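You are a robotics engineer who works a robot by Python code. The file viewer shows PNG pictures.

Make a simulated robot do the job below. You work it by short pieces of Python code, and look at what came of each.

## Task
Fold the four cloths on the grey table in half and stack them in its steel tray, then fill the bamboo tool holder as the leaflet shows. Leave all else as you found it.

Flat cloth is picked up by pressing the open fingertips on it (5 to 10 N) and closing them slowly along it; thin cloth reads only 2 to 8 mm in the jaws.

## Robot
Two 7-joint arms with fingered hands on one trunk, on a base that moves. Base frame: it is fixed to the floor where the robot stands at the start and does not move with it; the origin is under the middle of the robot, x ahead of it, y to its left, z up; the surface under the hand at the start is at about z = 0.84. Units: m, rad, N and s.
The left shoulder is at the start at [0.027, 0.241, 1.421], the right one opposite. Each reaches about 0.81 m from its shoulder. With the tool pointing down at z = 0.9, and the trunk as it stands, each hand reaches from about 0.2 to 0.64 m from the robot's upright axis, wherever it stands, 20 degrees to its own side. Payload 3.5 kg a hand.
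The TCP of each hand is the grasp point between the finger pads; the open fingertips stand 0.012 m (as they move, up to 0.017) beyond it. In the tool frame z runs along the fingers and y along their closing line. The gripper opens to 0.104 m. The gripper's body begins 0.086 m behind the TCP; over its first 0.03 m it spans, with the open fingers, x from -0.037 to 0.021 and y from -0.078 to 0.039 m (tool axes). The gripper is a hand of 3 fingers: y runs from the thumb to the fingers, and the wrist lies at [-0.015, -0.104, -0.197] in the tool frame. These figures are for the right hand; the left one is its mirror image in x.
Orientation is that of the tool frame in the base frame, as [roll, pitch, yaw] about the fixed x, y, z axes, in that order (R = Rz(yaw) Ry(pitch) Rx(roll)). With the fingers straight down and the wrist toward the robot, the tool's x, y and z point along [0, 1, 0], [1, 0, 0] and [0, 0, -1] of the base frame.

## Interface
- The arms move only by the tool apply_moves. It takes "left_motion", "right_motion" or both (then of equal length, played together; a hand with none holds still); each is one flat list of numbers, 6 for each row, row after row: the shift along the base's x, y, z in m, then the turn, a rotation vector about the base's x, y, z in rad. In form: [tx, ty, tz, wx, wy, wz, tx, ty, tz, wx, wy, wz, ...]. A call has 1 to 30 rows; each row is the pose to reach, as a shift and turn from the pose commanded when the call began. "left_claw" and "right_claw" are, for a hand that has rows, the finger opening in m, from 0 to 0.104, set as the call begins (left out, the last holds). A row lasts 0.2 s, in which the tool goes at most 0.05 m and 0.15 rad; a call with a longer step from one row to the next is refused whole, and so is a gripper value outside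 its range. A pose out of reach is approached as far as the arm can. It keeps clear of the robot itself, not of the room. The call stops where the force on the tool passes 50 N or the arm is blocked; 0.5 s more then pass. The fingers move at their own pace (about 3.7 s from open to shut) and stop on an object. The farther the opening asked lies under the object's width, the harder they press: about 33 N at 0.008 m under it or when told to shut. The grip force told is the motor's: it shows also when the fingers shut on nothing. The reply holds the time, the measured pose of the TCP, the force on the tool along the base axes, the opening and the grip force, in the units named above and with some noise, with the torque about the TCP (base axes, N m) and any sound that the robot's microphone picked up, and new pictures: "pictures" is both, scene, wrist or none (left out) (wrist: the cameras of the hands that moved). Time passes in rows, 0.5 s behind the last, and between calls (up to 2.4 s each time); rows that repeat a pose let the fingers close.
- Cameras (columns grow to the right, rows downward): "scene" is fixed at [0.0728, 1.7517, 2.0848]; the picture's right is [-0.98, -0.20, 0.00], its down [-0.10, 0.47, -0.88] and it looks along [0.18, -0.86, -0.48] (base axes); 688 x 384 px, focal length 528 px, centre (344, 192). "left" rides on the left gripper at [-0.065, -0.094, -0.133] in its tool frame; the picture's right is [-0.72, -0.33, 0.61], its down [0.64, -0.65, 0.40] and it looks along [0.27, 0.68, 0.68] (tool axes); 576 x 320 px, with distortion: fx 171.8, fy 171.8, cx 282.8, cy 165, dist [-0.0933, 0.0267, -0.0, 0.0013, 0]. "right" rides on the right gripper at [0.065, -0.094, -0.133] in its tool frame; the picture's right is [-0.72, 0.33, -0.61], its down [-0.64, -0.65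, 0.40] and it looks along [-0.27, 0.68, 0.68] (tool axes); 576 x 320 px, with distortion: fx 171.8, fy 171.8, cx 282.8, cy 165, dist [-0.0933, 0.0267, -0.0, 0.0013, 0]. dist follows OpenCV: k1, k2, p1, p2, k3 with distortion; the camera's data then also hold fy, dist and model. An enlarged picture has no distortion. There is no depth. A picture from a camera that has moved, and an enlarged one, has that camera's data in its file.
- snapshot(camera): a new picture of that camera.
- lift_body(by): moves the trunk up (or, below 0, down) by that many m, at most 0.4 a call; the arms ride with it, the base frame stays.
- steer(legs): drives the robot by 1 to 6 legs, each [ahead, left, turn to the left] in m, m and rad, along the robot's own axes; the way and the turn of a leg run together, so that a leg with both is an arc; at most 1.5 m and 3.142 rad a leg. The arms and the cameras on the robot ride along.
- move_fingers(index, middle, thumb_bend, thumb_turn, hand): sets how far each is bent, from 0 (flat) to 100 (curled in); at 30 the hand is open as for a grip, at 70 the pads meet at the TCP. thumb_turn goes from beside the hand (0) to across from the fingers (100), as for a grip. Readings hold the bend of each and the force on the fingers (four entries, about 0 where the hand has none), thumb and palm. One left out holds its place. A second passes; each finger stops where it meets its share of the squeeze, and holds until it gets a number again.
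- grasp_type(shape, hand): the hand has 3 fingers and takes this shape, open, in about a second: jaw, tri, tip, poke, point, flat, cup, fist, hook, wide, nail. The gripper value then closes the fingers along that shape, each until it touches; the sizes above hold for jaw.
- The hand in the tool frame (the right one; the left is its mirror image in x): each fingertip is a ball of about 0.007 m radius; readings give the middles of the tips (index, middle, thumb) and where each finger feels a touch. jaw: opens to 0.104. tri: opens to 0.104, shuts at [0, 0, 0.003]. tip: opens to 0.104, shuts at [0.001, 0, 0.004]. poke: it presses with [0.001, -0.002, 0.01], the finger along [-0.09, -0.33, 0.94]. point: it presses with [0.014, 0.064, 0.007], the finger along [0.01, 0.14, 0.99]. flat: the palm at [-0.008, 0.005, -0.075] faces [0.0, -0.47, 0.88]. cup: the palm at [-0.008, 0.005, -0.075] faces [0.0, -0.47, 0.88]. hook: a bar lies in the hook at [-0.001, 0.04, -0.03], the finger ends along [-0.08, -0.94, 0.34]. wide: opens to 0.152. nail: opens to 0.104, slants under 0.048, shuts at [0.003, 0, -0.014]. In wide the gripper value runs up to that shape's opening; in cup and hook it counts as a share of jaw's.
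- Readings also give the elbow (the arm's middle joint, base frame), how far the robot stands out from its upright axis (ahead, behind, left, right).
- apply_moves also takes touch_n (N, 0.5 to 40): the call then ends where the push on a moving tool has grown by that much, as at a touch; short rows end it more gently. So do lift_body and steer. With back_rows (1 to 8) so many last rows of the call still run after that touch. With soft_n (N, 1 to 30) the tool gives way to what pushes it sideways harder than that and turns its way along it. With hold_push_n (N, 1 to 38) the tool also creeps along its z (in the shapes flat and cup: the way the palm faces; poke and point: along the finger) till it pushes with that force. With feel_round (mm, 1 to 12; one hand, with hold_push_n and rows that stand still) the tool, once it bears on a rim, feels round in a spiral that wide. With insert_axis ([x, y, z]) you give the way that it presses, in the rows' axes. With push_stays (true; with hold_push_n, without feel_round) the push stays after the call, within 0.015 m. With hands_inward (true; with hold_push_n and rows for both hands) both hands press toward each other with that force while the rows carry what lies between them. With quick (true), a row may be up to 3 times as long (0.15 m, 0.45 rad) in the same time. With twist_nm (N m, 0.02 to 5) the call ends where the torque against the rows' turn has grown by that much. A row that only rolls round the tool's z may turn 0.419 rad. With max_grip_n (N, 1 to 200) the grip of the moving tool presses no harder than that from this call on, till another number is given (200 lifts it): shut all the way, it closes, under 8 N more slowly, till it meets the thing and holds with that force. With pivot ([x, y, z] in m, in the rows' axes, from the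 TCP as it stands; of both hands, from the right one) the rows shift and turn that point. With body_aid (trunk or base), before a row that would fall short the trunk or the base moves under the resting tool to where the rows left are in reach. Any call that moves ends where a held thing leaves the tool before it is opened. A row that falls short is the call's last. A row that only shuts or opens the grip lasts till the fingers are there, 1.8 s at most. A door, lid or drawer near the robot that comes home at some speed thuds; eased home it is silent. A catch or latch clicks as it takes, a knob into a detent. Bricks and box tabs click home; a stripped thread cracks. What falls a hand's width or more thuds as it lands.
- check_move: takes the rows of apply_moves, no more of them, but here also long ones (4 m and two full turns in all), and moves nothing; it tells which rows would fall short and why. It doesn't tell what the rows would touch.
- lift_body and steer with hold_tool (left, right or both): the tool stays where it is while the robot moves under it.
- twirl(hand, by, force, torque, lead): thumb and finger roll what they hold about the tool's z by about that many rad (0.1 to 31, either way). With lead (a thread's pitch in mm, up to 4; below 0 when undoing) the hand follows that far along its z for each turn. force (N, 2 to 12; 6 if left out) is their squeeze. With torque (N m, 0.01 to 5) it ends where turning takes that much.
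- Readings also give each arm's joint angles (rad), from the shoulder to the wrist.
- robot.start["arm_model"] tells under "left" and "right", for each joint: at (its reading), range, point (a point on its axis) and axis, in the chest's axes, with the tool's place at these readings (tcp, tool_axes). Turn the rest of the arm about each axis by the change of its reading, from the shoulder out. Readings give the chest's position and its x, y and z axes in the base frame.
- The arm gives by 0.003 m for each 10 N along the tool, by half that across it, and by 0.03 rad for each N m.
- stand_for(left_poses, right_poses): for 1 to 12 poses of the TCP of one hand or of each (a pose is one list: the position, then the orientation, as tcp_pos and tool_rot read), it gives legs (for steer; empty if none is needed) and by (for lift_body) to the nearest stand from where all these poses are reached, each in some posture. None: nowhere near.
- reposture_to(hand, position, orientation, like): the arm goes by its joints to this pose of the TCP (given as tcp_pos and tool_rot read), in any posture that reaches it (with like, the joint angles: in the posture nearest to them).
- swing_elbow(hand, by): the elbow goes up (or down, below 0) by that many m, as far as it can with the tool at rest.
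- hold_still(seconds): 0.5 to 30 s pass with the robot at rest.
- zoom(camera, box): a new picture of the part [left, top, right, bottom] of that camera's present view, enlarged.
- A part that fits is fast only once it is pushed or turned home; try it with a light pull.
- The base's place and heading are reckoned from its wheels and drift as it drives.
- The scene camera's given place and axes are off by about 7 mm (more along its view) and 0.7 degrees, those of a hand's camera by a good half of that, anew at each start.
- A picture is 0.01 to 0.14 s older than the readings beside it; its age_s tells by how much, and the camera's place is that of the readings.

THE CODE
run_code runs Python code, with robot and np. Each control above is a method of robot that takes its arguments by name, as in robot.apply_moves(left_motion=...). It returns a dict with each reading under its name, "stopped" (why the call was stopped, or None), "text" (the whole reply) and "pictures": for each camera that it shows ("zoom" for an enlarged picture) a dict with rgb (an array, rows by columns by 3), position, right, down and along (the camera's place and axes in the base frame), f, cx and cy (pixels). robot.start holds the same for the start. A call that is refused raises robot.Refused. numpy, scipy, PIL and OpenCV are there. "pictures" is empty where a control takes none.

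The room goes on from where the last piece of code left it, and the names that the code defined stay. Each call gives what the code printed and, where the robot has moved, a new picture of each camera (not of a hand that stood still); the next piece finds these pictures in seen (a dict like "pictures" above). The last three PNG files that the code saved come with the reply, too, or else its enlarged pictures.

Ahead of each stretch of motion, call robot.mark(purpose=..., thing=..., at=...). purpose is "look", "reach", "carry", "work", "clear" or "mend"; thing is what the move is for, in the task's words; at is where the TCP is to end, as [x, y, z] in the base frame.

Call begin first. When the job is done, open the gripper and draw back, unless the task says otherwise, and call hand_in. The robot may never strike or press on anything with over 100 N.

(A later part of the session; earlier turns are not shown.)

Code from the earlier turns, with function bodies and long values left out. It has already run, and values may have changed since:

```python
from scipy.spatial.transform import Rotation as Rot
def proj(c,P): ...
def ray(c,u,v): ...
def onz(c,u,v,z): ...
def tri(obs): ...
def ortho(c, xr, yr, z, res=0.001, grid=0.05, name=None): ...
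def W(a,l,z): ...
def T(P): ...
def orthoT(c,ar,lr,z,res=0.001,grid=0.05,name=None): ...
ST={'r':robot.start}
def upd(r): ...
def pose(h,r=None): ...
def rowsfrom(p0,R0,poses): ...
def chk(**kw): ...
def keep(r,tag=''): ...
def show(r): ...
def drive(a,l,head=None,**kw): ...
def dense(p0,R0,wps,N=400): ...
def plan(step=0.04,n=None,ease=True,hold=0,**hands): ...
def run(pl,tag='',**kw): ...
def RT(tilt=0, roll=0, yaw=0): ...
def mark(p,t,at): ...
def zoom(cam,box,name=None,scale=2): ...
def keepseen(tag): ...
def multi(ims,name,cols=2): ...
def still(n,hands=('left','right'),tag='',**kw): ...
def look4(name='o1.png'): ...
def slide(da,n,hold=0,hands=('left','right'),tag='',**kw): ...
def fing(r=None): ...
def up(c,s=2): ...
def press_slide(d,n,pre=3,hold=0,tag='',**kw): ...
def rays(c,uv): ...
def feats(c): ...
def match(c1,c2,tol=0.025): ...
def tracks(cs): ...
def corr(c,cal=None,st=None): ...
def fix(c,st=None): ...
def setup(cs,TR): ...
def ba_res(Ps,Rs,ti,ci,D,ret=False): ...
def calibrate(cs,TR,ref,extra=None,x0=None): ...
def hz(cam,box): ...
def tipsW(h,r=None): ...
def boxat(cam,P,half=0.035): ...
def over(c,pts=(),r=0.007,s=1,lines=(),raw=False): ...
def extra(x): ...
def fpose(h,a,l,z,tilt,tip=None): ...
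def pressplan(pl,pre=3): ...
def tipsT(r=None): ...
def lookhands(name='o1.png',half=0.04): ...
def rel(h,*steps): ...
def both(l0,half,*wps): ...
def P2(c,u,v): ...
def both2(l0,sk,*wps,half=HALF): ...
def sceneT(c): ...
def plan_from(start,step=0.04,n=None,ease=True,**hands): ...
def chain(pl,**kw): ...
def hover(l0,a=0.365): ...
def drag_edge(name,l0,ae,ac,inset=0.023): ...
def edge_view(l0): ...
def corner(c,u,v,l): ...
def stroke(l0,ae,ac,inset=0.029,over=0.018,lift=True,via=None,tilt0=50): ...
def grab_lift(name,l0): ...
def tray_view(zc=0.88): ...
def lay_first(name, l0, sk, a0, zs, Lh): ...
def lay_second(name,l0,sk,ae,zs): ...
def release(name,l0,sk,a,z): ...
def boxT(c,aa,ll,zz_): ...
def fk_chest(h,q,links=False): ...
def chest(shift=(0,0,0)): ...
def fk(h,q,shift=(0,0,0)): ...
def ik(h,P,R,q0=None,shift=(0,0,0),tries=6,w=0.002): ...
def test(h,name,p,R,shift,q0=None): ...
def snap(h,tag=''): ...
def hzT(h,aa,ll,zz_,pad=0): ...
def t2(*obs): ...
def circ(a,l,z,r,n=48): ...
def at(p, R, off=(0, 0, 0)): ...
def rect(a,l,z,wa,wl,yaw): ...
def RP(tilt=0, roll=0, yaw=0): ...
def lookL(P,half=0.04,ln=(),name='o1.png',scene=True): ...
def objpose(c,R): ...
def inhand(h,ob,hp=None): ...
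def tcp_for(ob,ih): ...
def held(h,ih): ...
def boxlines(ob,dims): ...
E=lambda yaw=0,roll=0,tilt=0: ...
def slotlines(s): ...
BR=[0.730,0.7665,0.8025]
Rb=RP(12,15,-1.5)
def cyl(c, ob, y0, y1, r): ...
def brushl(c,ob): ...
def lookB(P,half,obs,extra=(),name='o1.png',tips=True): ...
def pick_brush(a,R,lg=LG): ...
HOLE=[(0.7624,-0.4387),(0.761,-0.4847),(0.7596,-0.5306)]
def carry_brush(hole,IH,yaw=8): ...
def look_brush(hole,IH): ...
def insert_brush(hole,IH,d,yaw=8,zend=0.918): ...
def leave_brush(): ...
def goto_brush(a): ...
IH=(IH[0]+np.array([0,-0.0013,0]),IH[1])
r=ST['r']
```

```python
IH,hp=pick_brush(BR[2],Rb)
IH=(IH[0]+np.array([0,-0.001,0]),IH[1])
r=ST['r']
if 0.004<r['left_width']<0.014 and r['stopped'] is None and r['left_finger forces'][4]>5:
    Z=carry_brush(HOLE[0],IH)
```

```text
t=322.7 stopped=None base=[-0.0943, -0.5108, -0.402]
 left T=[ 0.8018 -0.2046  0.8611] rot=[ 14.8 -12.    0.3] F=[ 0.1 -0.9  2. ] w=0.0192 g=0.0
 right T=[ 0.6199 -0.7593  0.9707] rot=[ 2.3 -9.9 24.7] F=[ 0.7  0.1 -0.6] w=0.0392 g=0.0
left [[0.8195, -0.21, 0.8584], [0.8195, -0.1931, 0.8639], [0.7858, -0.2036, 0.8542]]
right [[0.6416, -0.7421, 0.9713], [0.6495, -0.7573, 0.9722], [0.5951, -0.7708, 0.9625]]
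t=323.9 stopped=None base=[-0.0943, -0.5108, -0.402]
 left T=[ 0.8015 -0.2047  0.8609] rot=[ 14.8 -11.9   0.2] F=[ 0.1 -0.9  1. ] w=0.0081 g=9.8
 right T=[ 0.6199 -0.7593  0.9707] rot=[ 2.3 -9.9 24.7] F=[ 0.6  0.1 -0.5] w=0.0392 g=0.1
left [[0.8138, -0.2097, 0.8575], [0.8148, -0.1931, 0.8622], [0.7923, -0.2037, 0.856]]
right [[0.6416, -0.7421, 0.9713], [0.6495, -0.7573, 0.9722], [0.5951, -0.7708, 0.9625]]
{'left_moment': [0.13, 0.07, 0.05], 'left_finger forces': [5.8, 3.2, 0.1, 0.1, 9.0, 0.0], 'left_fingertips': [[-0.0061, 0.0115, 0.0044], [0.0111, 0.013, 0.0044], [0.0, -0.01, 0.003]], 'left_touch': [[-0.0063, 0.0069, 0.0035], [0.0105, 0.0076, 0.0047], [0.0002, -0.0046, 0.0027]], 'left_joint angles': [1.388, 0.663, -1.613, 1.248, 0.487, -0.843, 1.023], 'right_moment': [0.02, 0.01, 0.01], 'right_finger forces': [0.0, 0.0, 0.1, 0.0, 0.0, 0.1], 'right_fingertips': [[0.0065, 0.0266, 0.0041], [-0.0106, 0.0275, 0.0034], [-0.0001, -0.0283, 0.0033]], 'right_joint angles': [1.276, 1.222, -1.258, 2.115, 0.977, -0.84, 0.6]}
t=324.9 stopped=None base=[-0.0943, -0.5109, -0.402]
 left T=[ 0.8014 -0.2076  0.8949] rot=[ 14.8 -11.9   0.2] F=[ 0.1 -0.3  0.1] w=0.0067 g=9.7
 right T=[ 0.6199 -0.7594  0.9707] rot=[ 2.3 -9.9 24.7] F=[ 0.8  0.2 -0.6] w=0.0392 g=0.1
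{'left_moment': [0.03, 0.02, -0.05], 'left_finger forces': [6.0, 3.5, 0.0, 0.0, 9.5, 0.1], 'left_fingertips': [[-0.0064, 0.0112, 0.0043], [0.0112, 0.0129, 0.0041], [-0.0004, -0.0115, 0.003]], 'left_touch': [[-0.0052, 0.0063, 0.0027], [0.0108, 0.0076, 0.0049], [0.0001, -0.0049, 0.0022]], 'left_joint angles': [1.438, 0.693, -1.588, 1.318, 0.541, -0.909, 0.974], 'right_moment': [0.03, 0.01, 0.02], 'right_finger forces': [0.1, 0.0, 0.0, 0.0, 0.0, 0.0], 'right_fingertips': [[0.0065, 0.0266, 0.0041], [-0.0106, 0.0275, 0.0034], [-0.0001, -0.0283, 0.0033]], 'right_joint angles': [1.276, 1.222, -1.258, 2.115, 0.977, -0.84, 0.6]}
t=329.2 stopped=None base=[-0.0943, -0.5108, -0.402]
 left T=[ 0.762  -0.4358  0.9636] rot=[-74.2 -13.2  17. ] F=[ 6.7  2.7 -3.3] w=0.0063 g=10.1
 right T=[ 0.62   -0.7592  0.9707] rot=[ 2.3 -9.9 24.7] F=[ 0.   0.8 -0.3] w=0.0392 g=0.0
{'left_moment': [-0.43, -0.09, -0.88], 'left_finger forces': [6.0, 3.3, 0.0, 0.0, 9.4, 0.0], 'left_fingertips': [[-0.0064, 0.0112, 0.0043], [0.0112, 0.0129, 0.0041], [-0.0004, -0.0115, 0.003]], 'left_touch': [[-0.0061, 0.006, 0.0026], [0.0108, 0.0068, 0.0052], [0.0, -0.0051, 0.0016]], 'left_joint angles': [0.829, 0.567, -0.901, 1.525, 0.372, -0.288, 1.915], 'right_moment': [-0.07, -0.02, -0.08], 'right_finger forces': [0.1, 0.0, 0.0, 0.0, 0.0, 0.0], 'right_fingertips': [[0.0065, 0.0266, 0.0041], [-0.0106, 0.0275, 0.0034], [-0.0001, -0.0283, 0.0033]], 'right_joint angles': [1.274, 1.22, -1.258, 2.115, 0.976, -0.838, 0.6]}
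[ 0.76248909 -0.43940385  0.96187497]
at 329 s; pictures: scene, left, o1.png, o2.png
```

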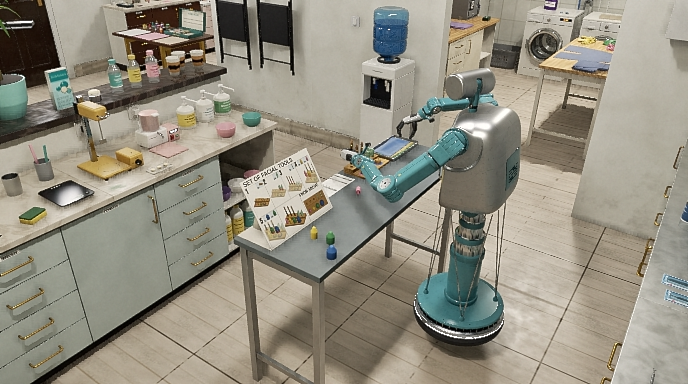

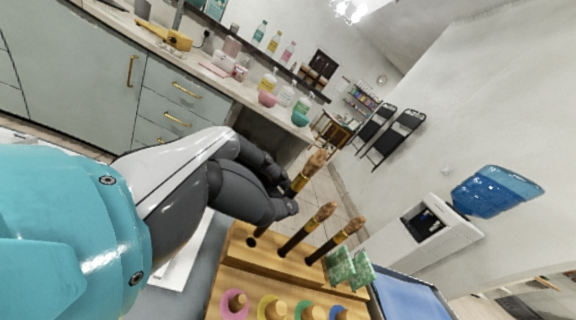

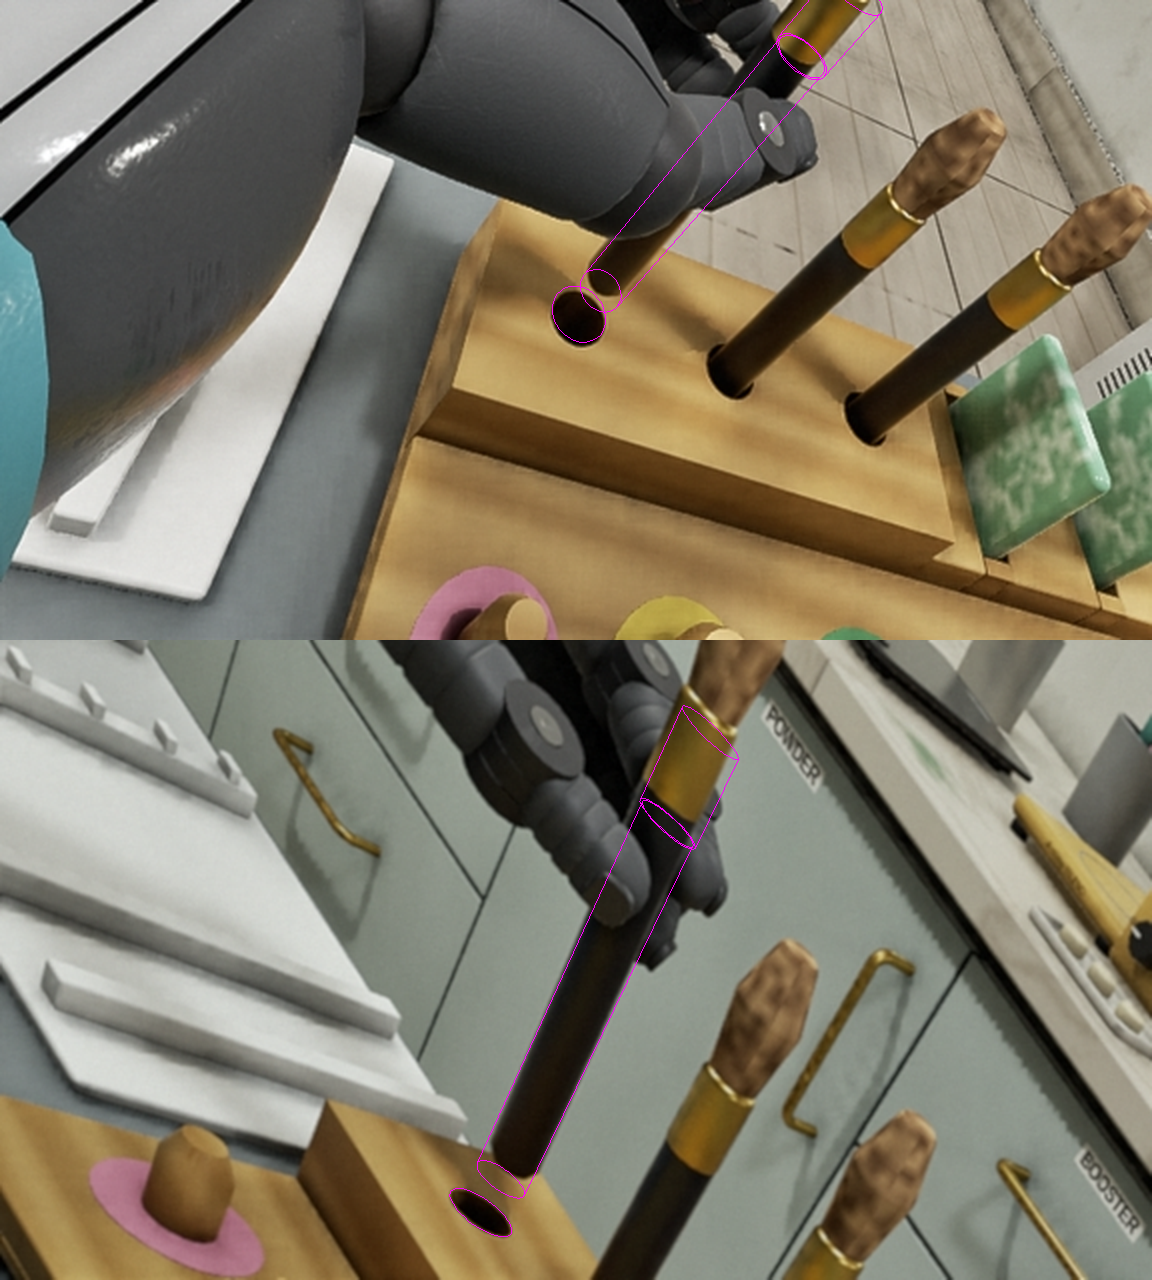

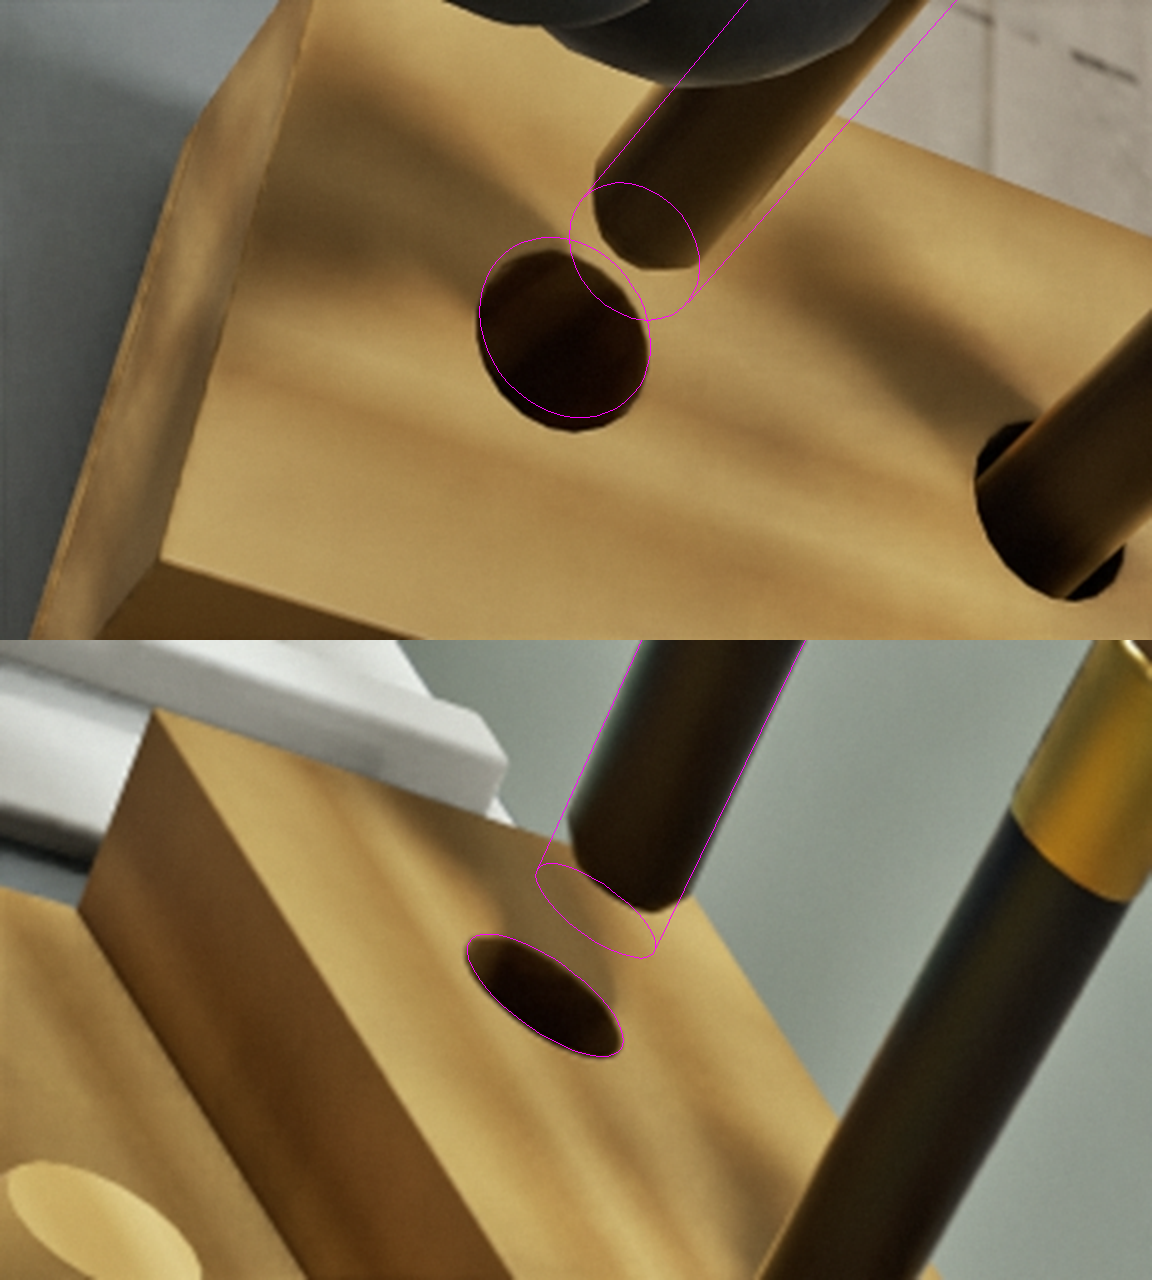

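```python
Z=insert_brush(HOLE[0],IH,(-0.0015,-0.0011),zend=0.917)
```

```text
t=330.7 stopped=stopped in row 4 (left hand): the force on the tool changed by as much as was asked; the commanded pose now lies on the row's line, as far along as the tool got base=[-0.0943, -0.5108, -0.402]
 left T=[ 0.7606 -0.4363  0.9482] rot=[-74.4 -12.8  17.3] F=[ 6.8  2.8 -1.9] w=0.0074 g=10.0
 right T=[ 0.6198 -0.7593  0.9706] rot=[ 2.3 -9.9 24.7] F=[-0.2  0.6 -0.3] w=0.0392 g=0.0
{'left_moment': [-0.47, -0.1, -0.9], 'left_finger forces': [6.6, 2.9, 0.1, 0.1, 9.1, 0.0], 'left_fingertips': [[-0.0038, 0.0112, 0.0035], [0.01, 0.0107, 0.0032], [-0.0007, -0.012, 0.0026]], 'left_touch': [[-0.006, 0.0073, 0.0025], [0.0099, 0.0063, 0.0051], [-0.0008, -0.0051, 0.0024]], 'left_joint angles': [0.805, 0.552, -0.895, 1.494, 0.367, -0.257, 1.901], 'right_moment': [-0.07, -0.03, -0.05], 'right_finger forces': [0.0, 0.0, 0.0, 0.1, 0.0, 0.0], 'right_fingertips': [[0.0065, 0.0266, 0.0041], [-0.0106, 0.0275, 0.0034], [-0.0001, -0.0283, 0.0033]], 'right_joint angles': [1.274, 1.22, -1.258, 2.115, 0.976, -0.838, 0.6]}
[ 0.7610534  -0.43989812  0.94649262]
at 331 s; pictures: scene, left, o1.png, o2.png
```

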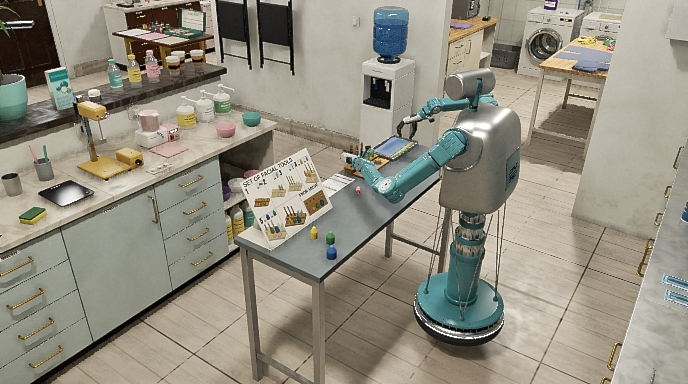

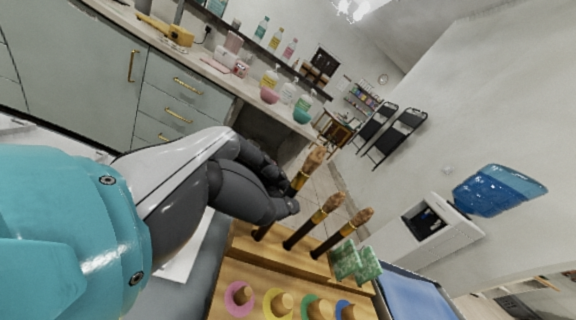

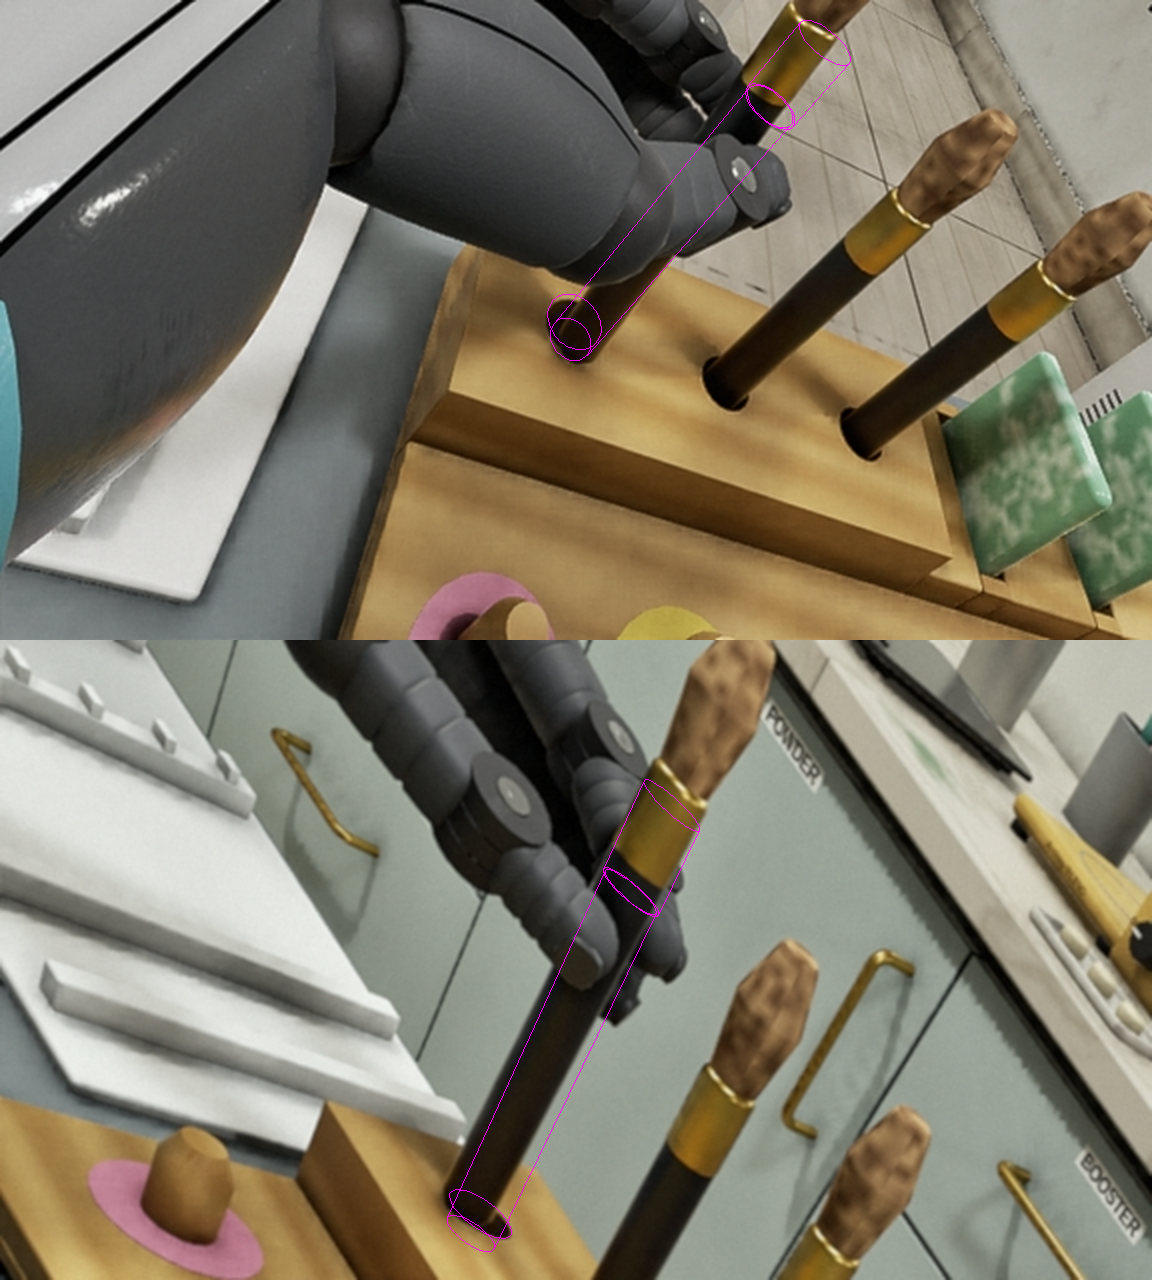

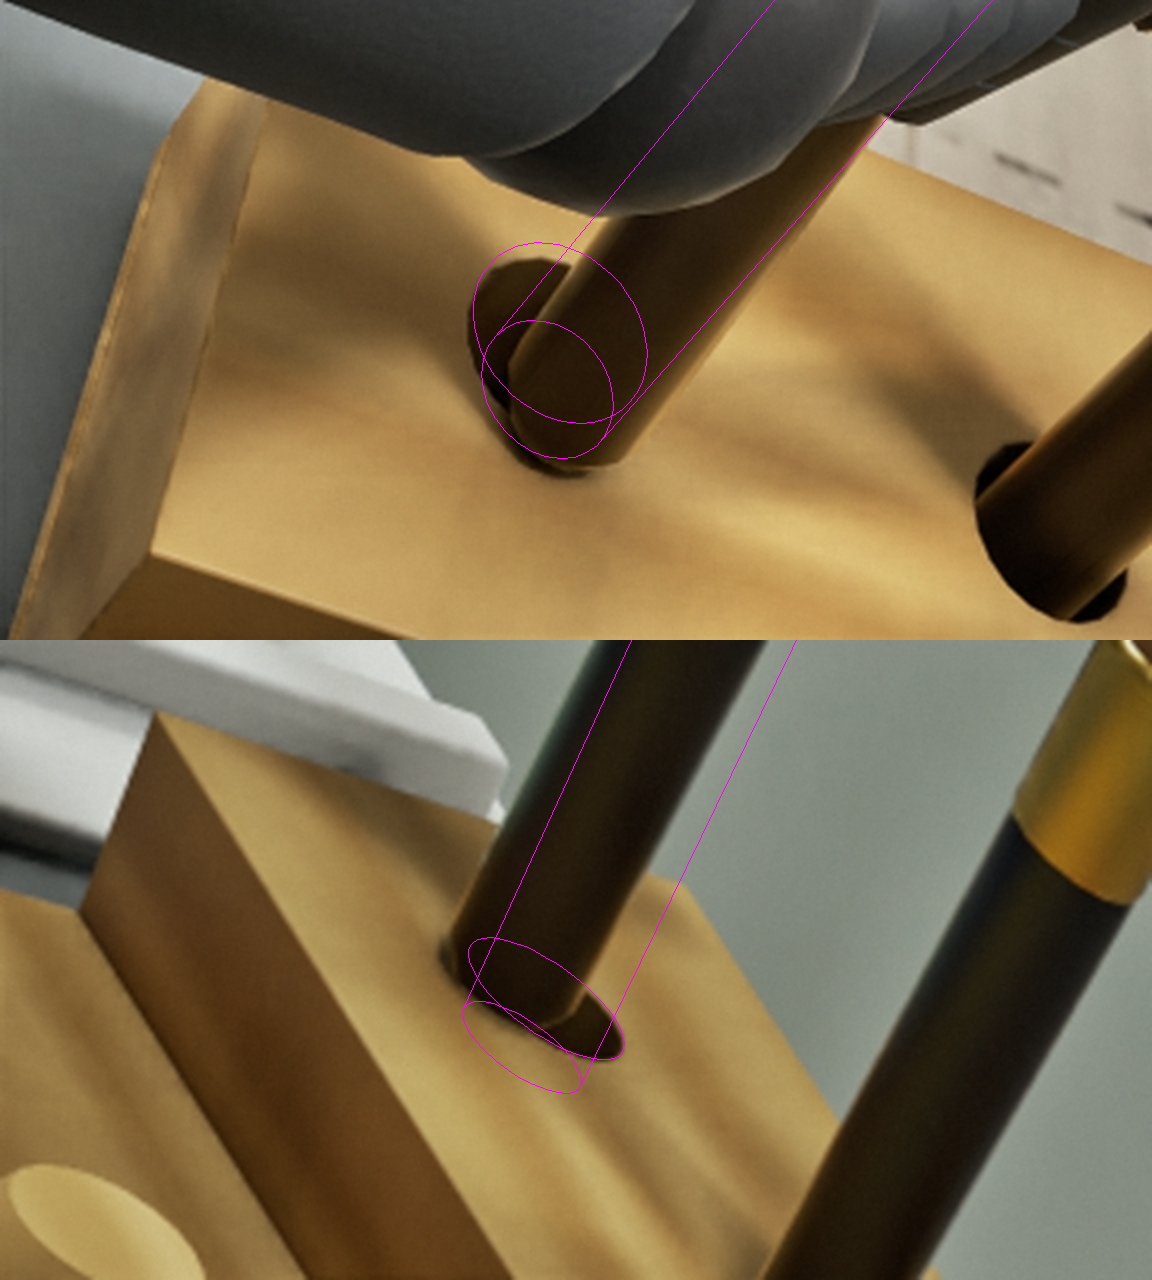

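```python
Pe,res=tri([(fix(Z['l2']),570/2,405/2),(fix(Z['r2']),515/2,(985-640)/2)]); print(T(Pe),res)
Pf,res=tri([(fix(Z['left']),815/2,14/2),(fix(Z['right']),683/2,(781-640)/2)]); print(T(Pf),res)
def ih_axis(Pe,Pf,IH,d=0.075):
    ob=held('left',IH); y=(Pe-Pf)/np.linalg.norm(Pe-Pf); y0=ob[1].apply([0,1,0]); v=np.cross(y0,y)
    print('tilt',np.degrees(np.arcsin(np.linalg.norm(v))),np.linalg.norm(Pe-Pf))
    return inhand('left',(Pe-d*y,Rot.from_rotvec(v)*ob[1]))
IH2=ih_axis(Pe,Pf,IH)
ob=held('left',IH2); print(T(ob[0]))
multi([over(Z[h],lines=brushl(Z[h],ob),s=2) for h in ('left','right')],'o1.png',cols=1)
multi([over(Z[h],lines=brushl(Z[h],ob),s=2) for h in ('l2','r2')],'o2.png',cols=1)
```

```text
[ 0.75676602 -0.44001734  0.87725862] [0.0008 0.0008]
[ 0.76439085 -0.43565184  0.98286581] [0.0004 0.0004]
tilt 4.503456290745823 0.10597204347161106
[ 0.76216237 -0.43692773  0.9520004 ]
at 331 s; pictures: o1.png, o2.png
```

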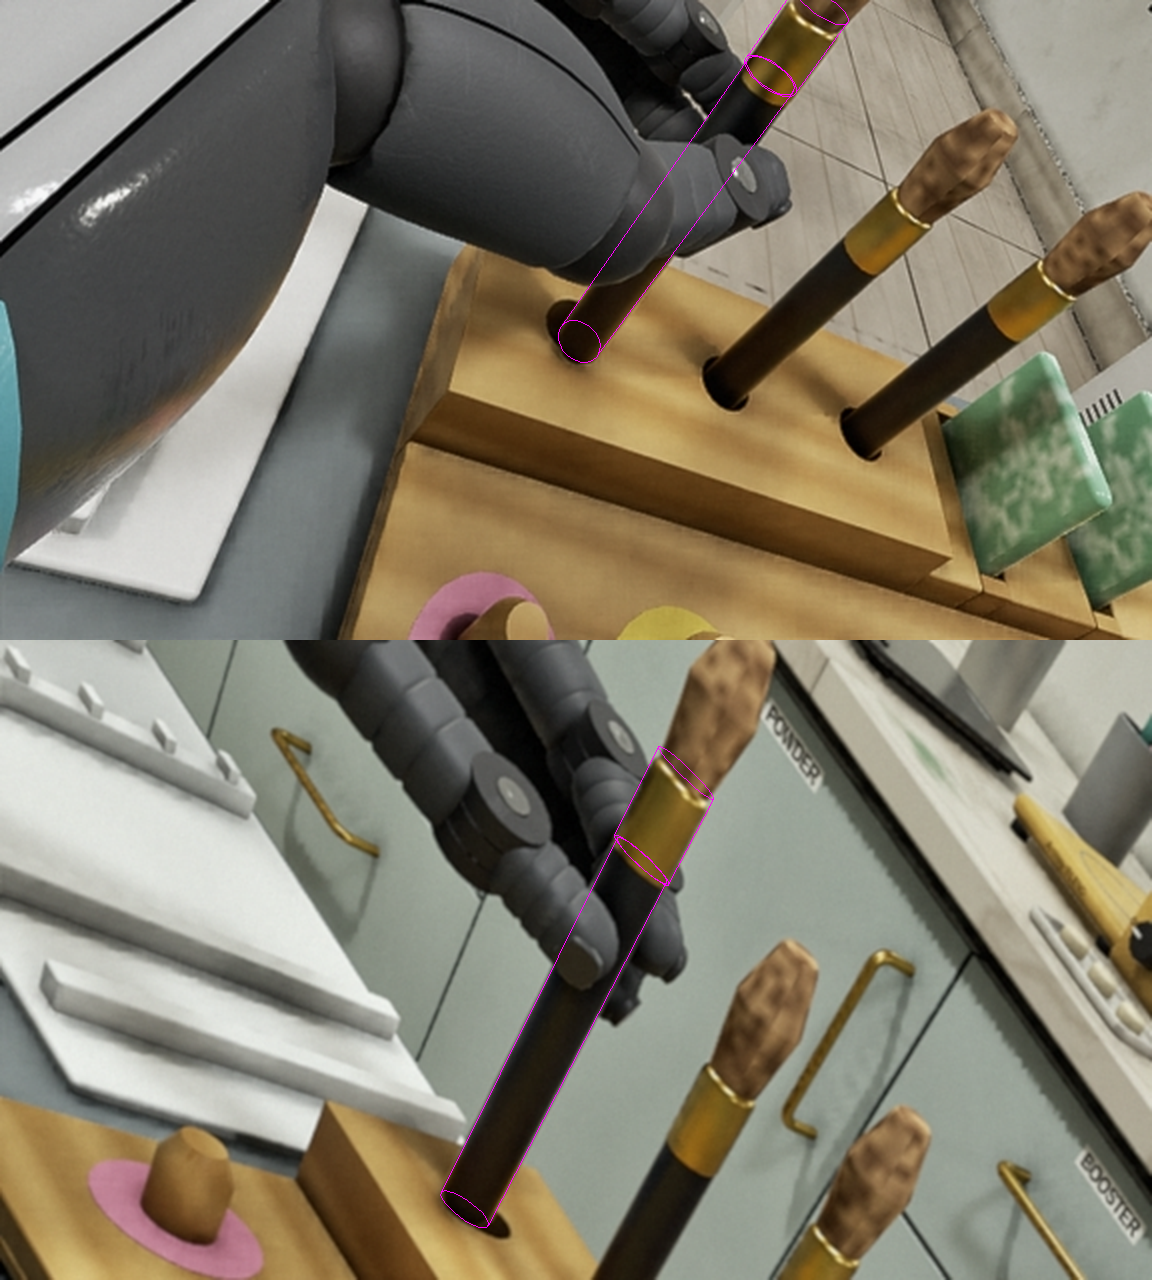

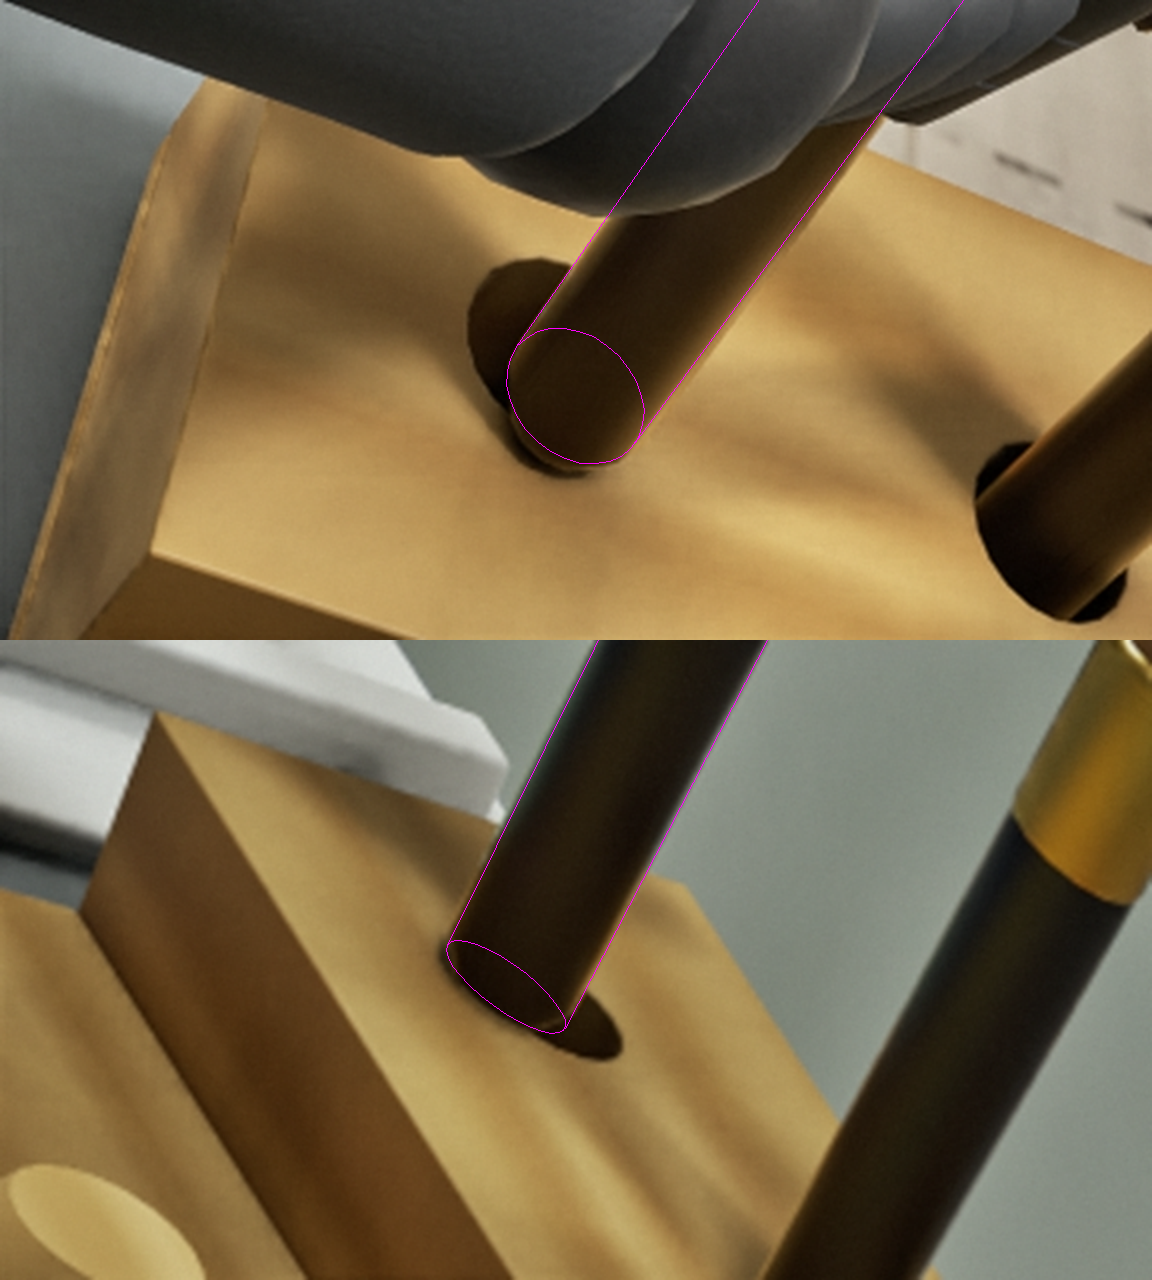

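```python
IH=IH2; hole=HOLE[0]
g=tcp_for(objpose((hole[0]-0.0003,hole[1],0.956),E(8,-90)),IH)
mark('mend','brush',g[0])
p,R=pose('left')
r=run({'left':[(p+W(0,0,0.003),R),g]},pictures='wrist'); fing()
Z=look_brush(hole,IH)
```

```text
t=331.5 stopped=None base=[-0.0943, -0.5109, -0.402]
 left T=[ 0.7609 -0.4375  0.9524] rot=[-72.5 -16.1  13.9] F=[ 6.6  2.5 -3.8] w=0.0074 g=9.7
 right T=[ 0.62   -0.7592  0.9707] rot=[ 2.3 -9.9 24.7] F=[ 0.1  0.7 -0.3] w=0.0392 g=0.1
{'left_moment': [-0.51, -0.15, -0.87], 'left_finger forces': [6.2, 3.4, 0.0, 0.0, 9.3, 0.1], 'left_fingertips': [[-0.0038, 0.0112, 0.0035], [0.0111, 0.0118, 0.0034], [0.0001, -0.0108, 0.0035]], 'left_touch': [[-0.0052, 0.0059, 0.0022], [0.0106, 0.0072, 0.0051], [-0.0006, -0.0055, 0.0016]], 'left_joint angles': [0.789, 0.541, -0.873, 1.497, 0.305, -0.237, 1.864], 'right_moment': [-0.06, 0.02, -0.04], 'right_finger forces': [0.0, 0.0, 0.0, 0.1, 0.1, 0.0], 'right_fingertips': [[0.0065, 0.0266, 0.0041], [-0.0106, 0.0275, 0.0034], [-0.0001, -0.0283, 0.0033]], 'right_joint angles': [1.274, 1.222, -1.258, 2.115, 0.976, -0.838, 0.6]}
at 331 s; pictures: scene, left, o1.png, o2.png
```

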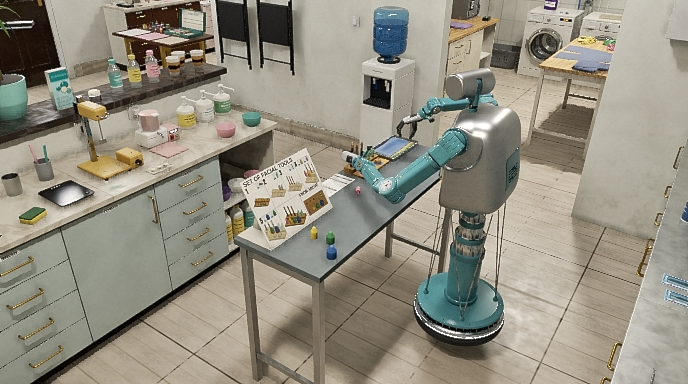

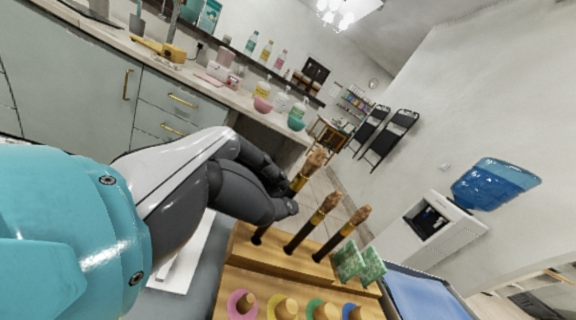

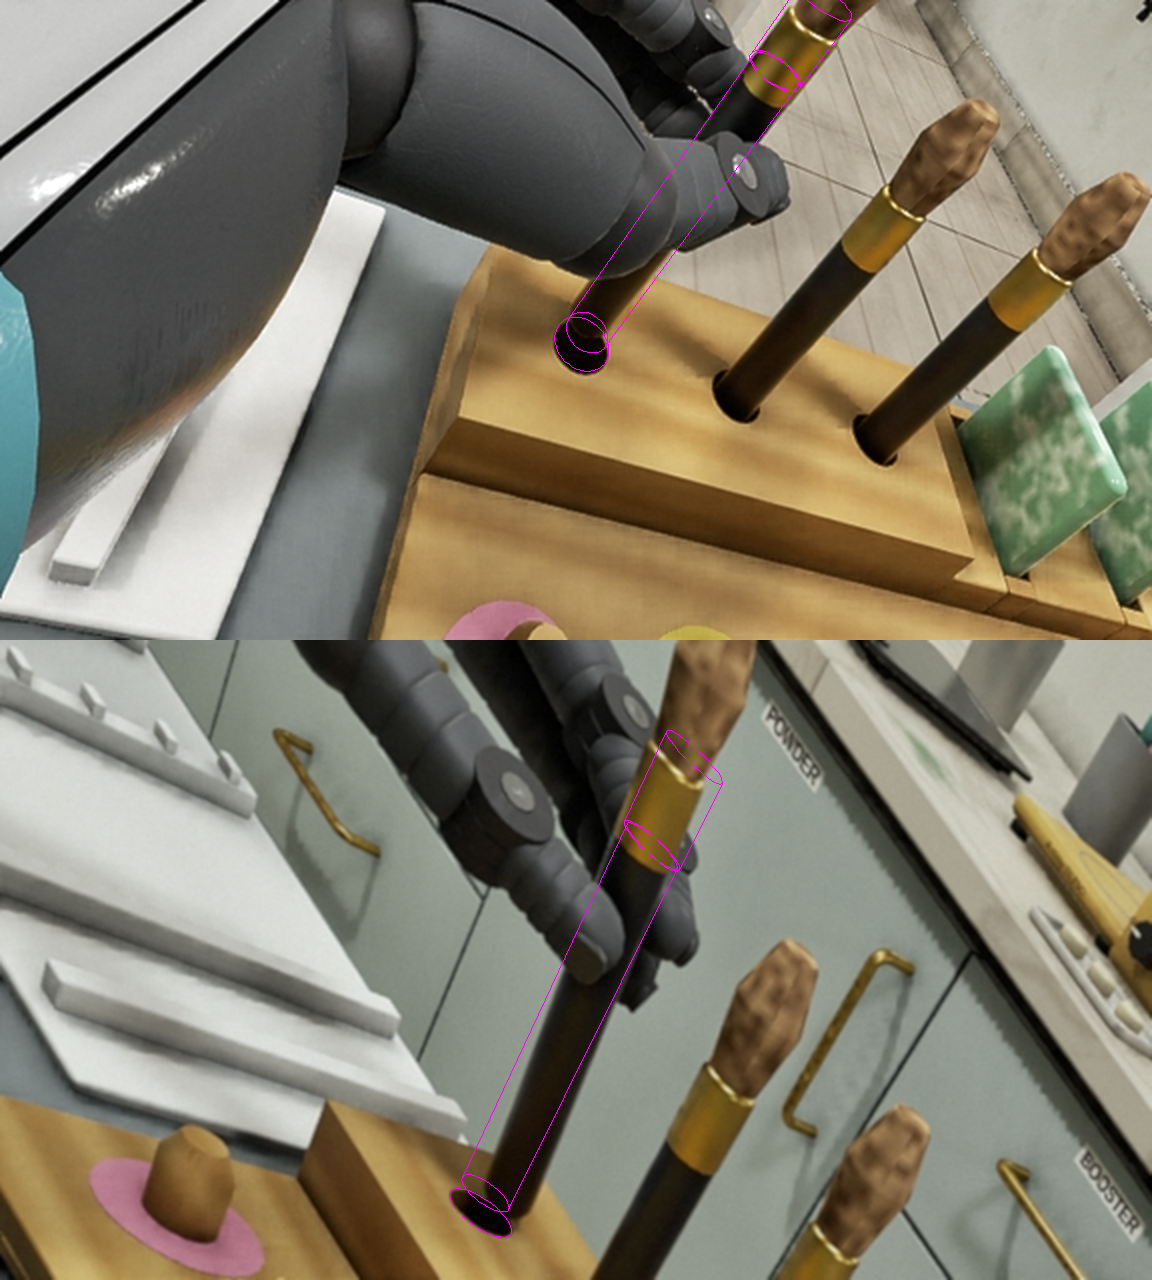

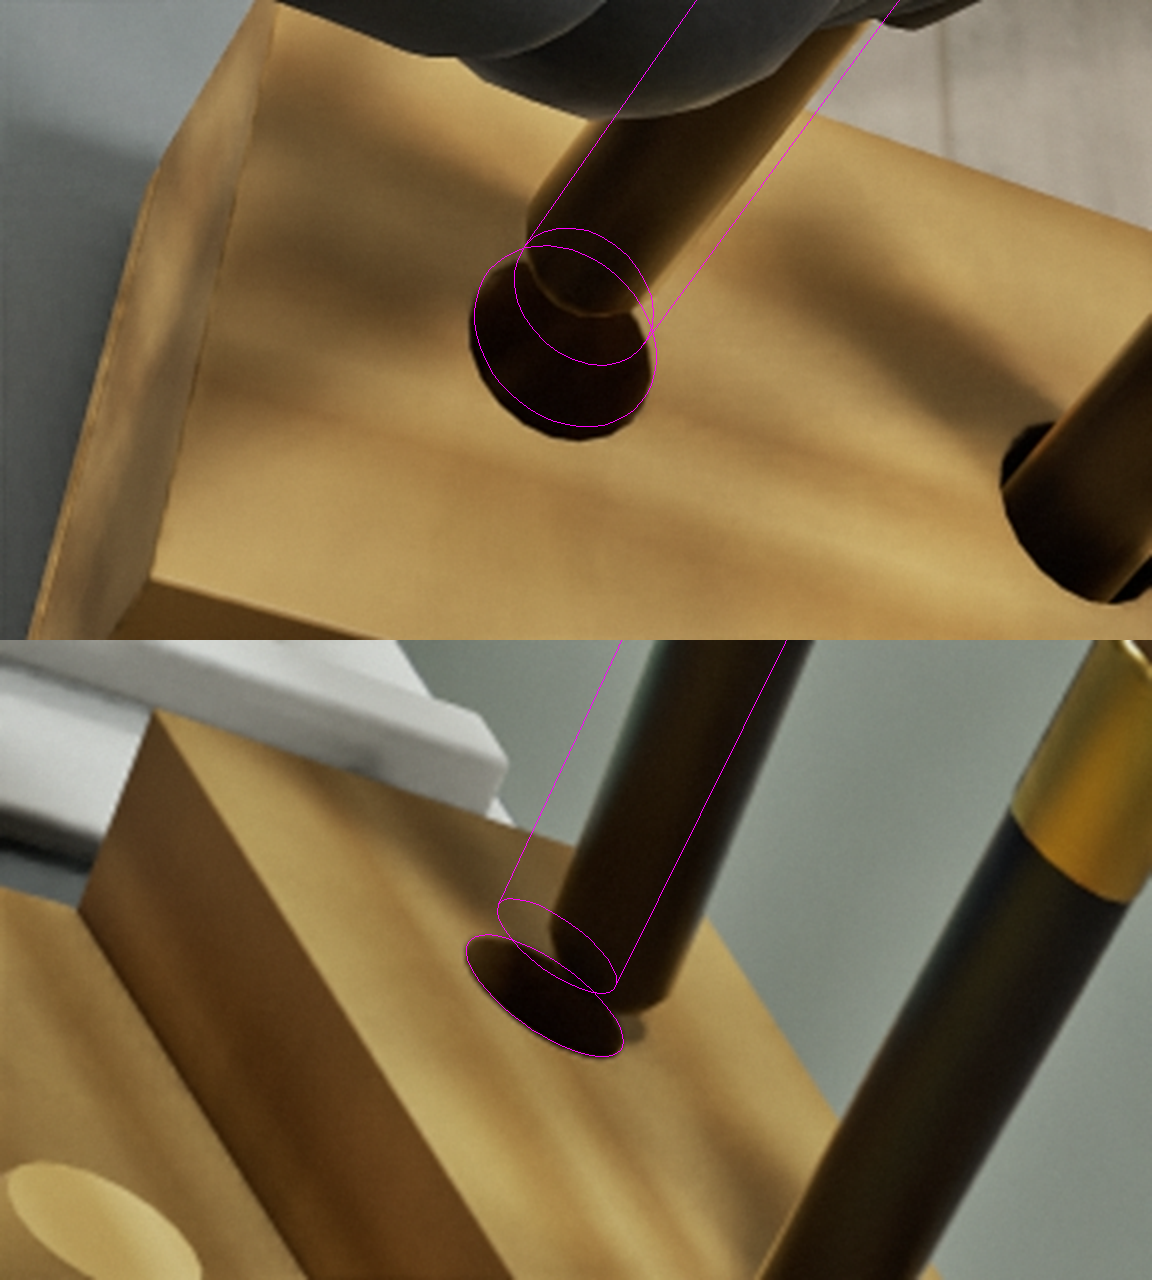

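```python
Pe,res=tri([(fix(Z['l2']),587/2,255/2),(fix(Z['r2']),612/2,(963-640)/2)]); print(T(Pe),res)
Pf,res=tri([(fix(Z['left']),815/2,18/2),(fix(Z['right']),677/2,(760-640)/2)]); print(T(Pf),res)
Ph,res=tri([(fix(Z['l2']),561/2,349/2),(fix(Z['r2']),545/2,(996-640)/2)]); print('hole',T(Ph),res)
IH3=ih_axis(Pe,Pf,IH)
ob=held('left',IH3); print(T(ob[0]))
multi([over(Z[h],lines=brushl(Z[h],ob),s=2) for h in ('left','right')],'o1.png',cols=1)
multi([over(Z[h],lines=brushl(Z[h],ob),s=2) for h in ('l2','r2')],'o2.png',cols=1)
```

```text
[ 0.76692196 -0.43838892  0.88099095] [0.0009 0.0009]
[ 0.75976353 -0.43737432  0.9864122 ] [0.0003 0.0003]
hole [ 0.76189214 -0.43868279  0.87600183] [0.0005 0.0005]
tilt 4.173107806327242 0.10566887717982705
[ 0.76184116 -0.43766879  0.95581519]
at 331 s; pictures: o1.png, o2.png
```

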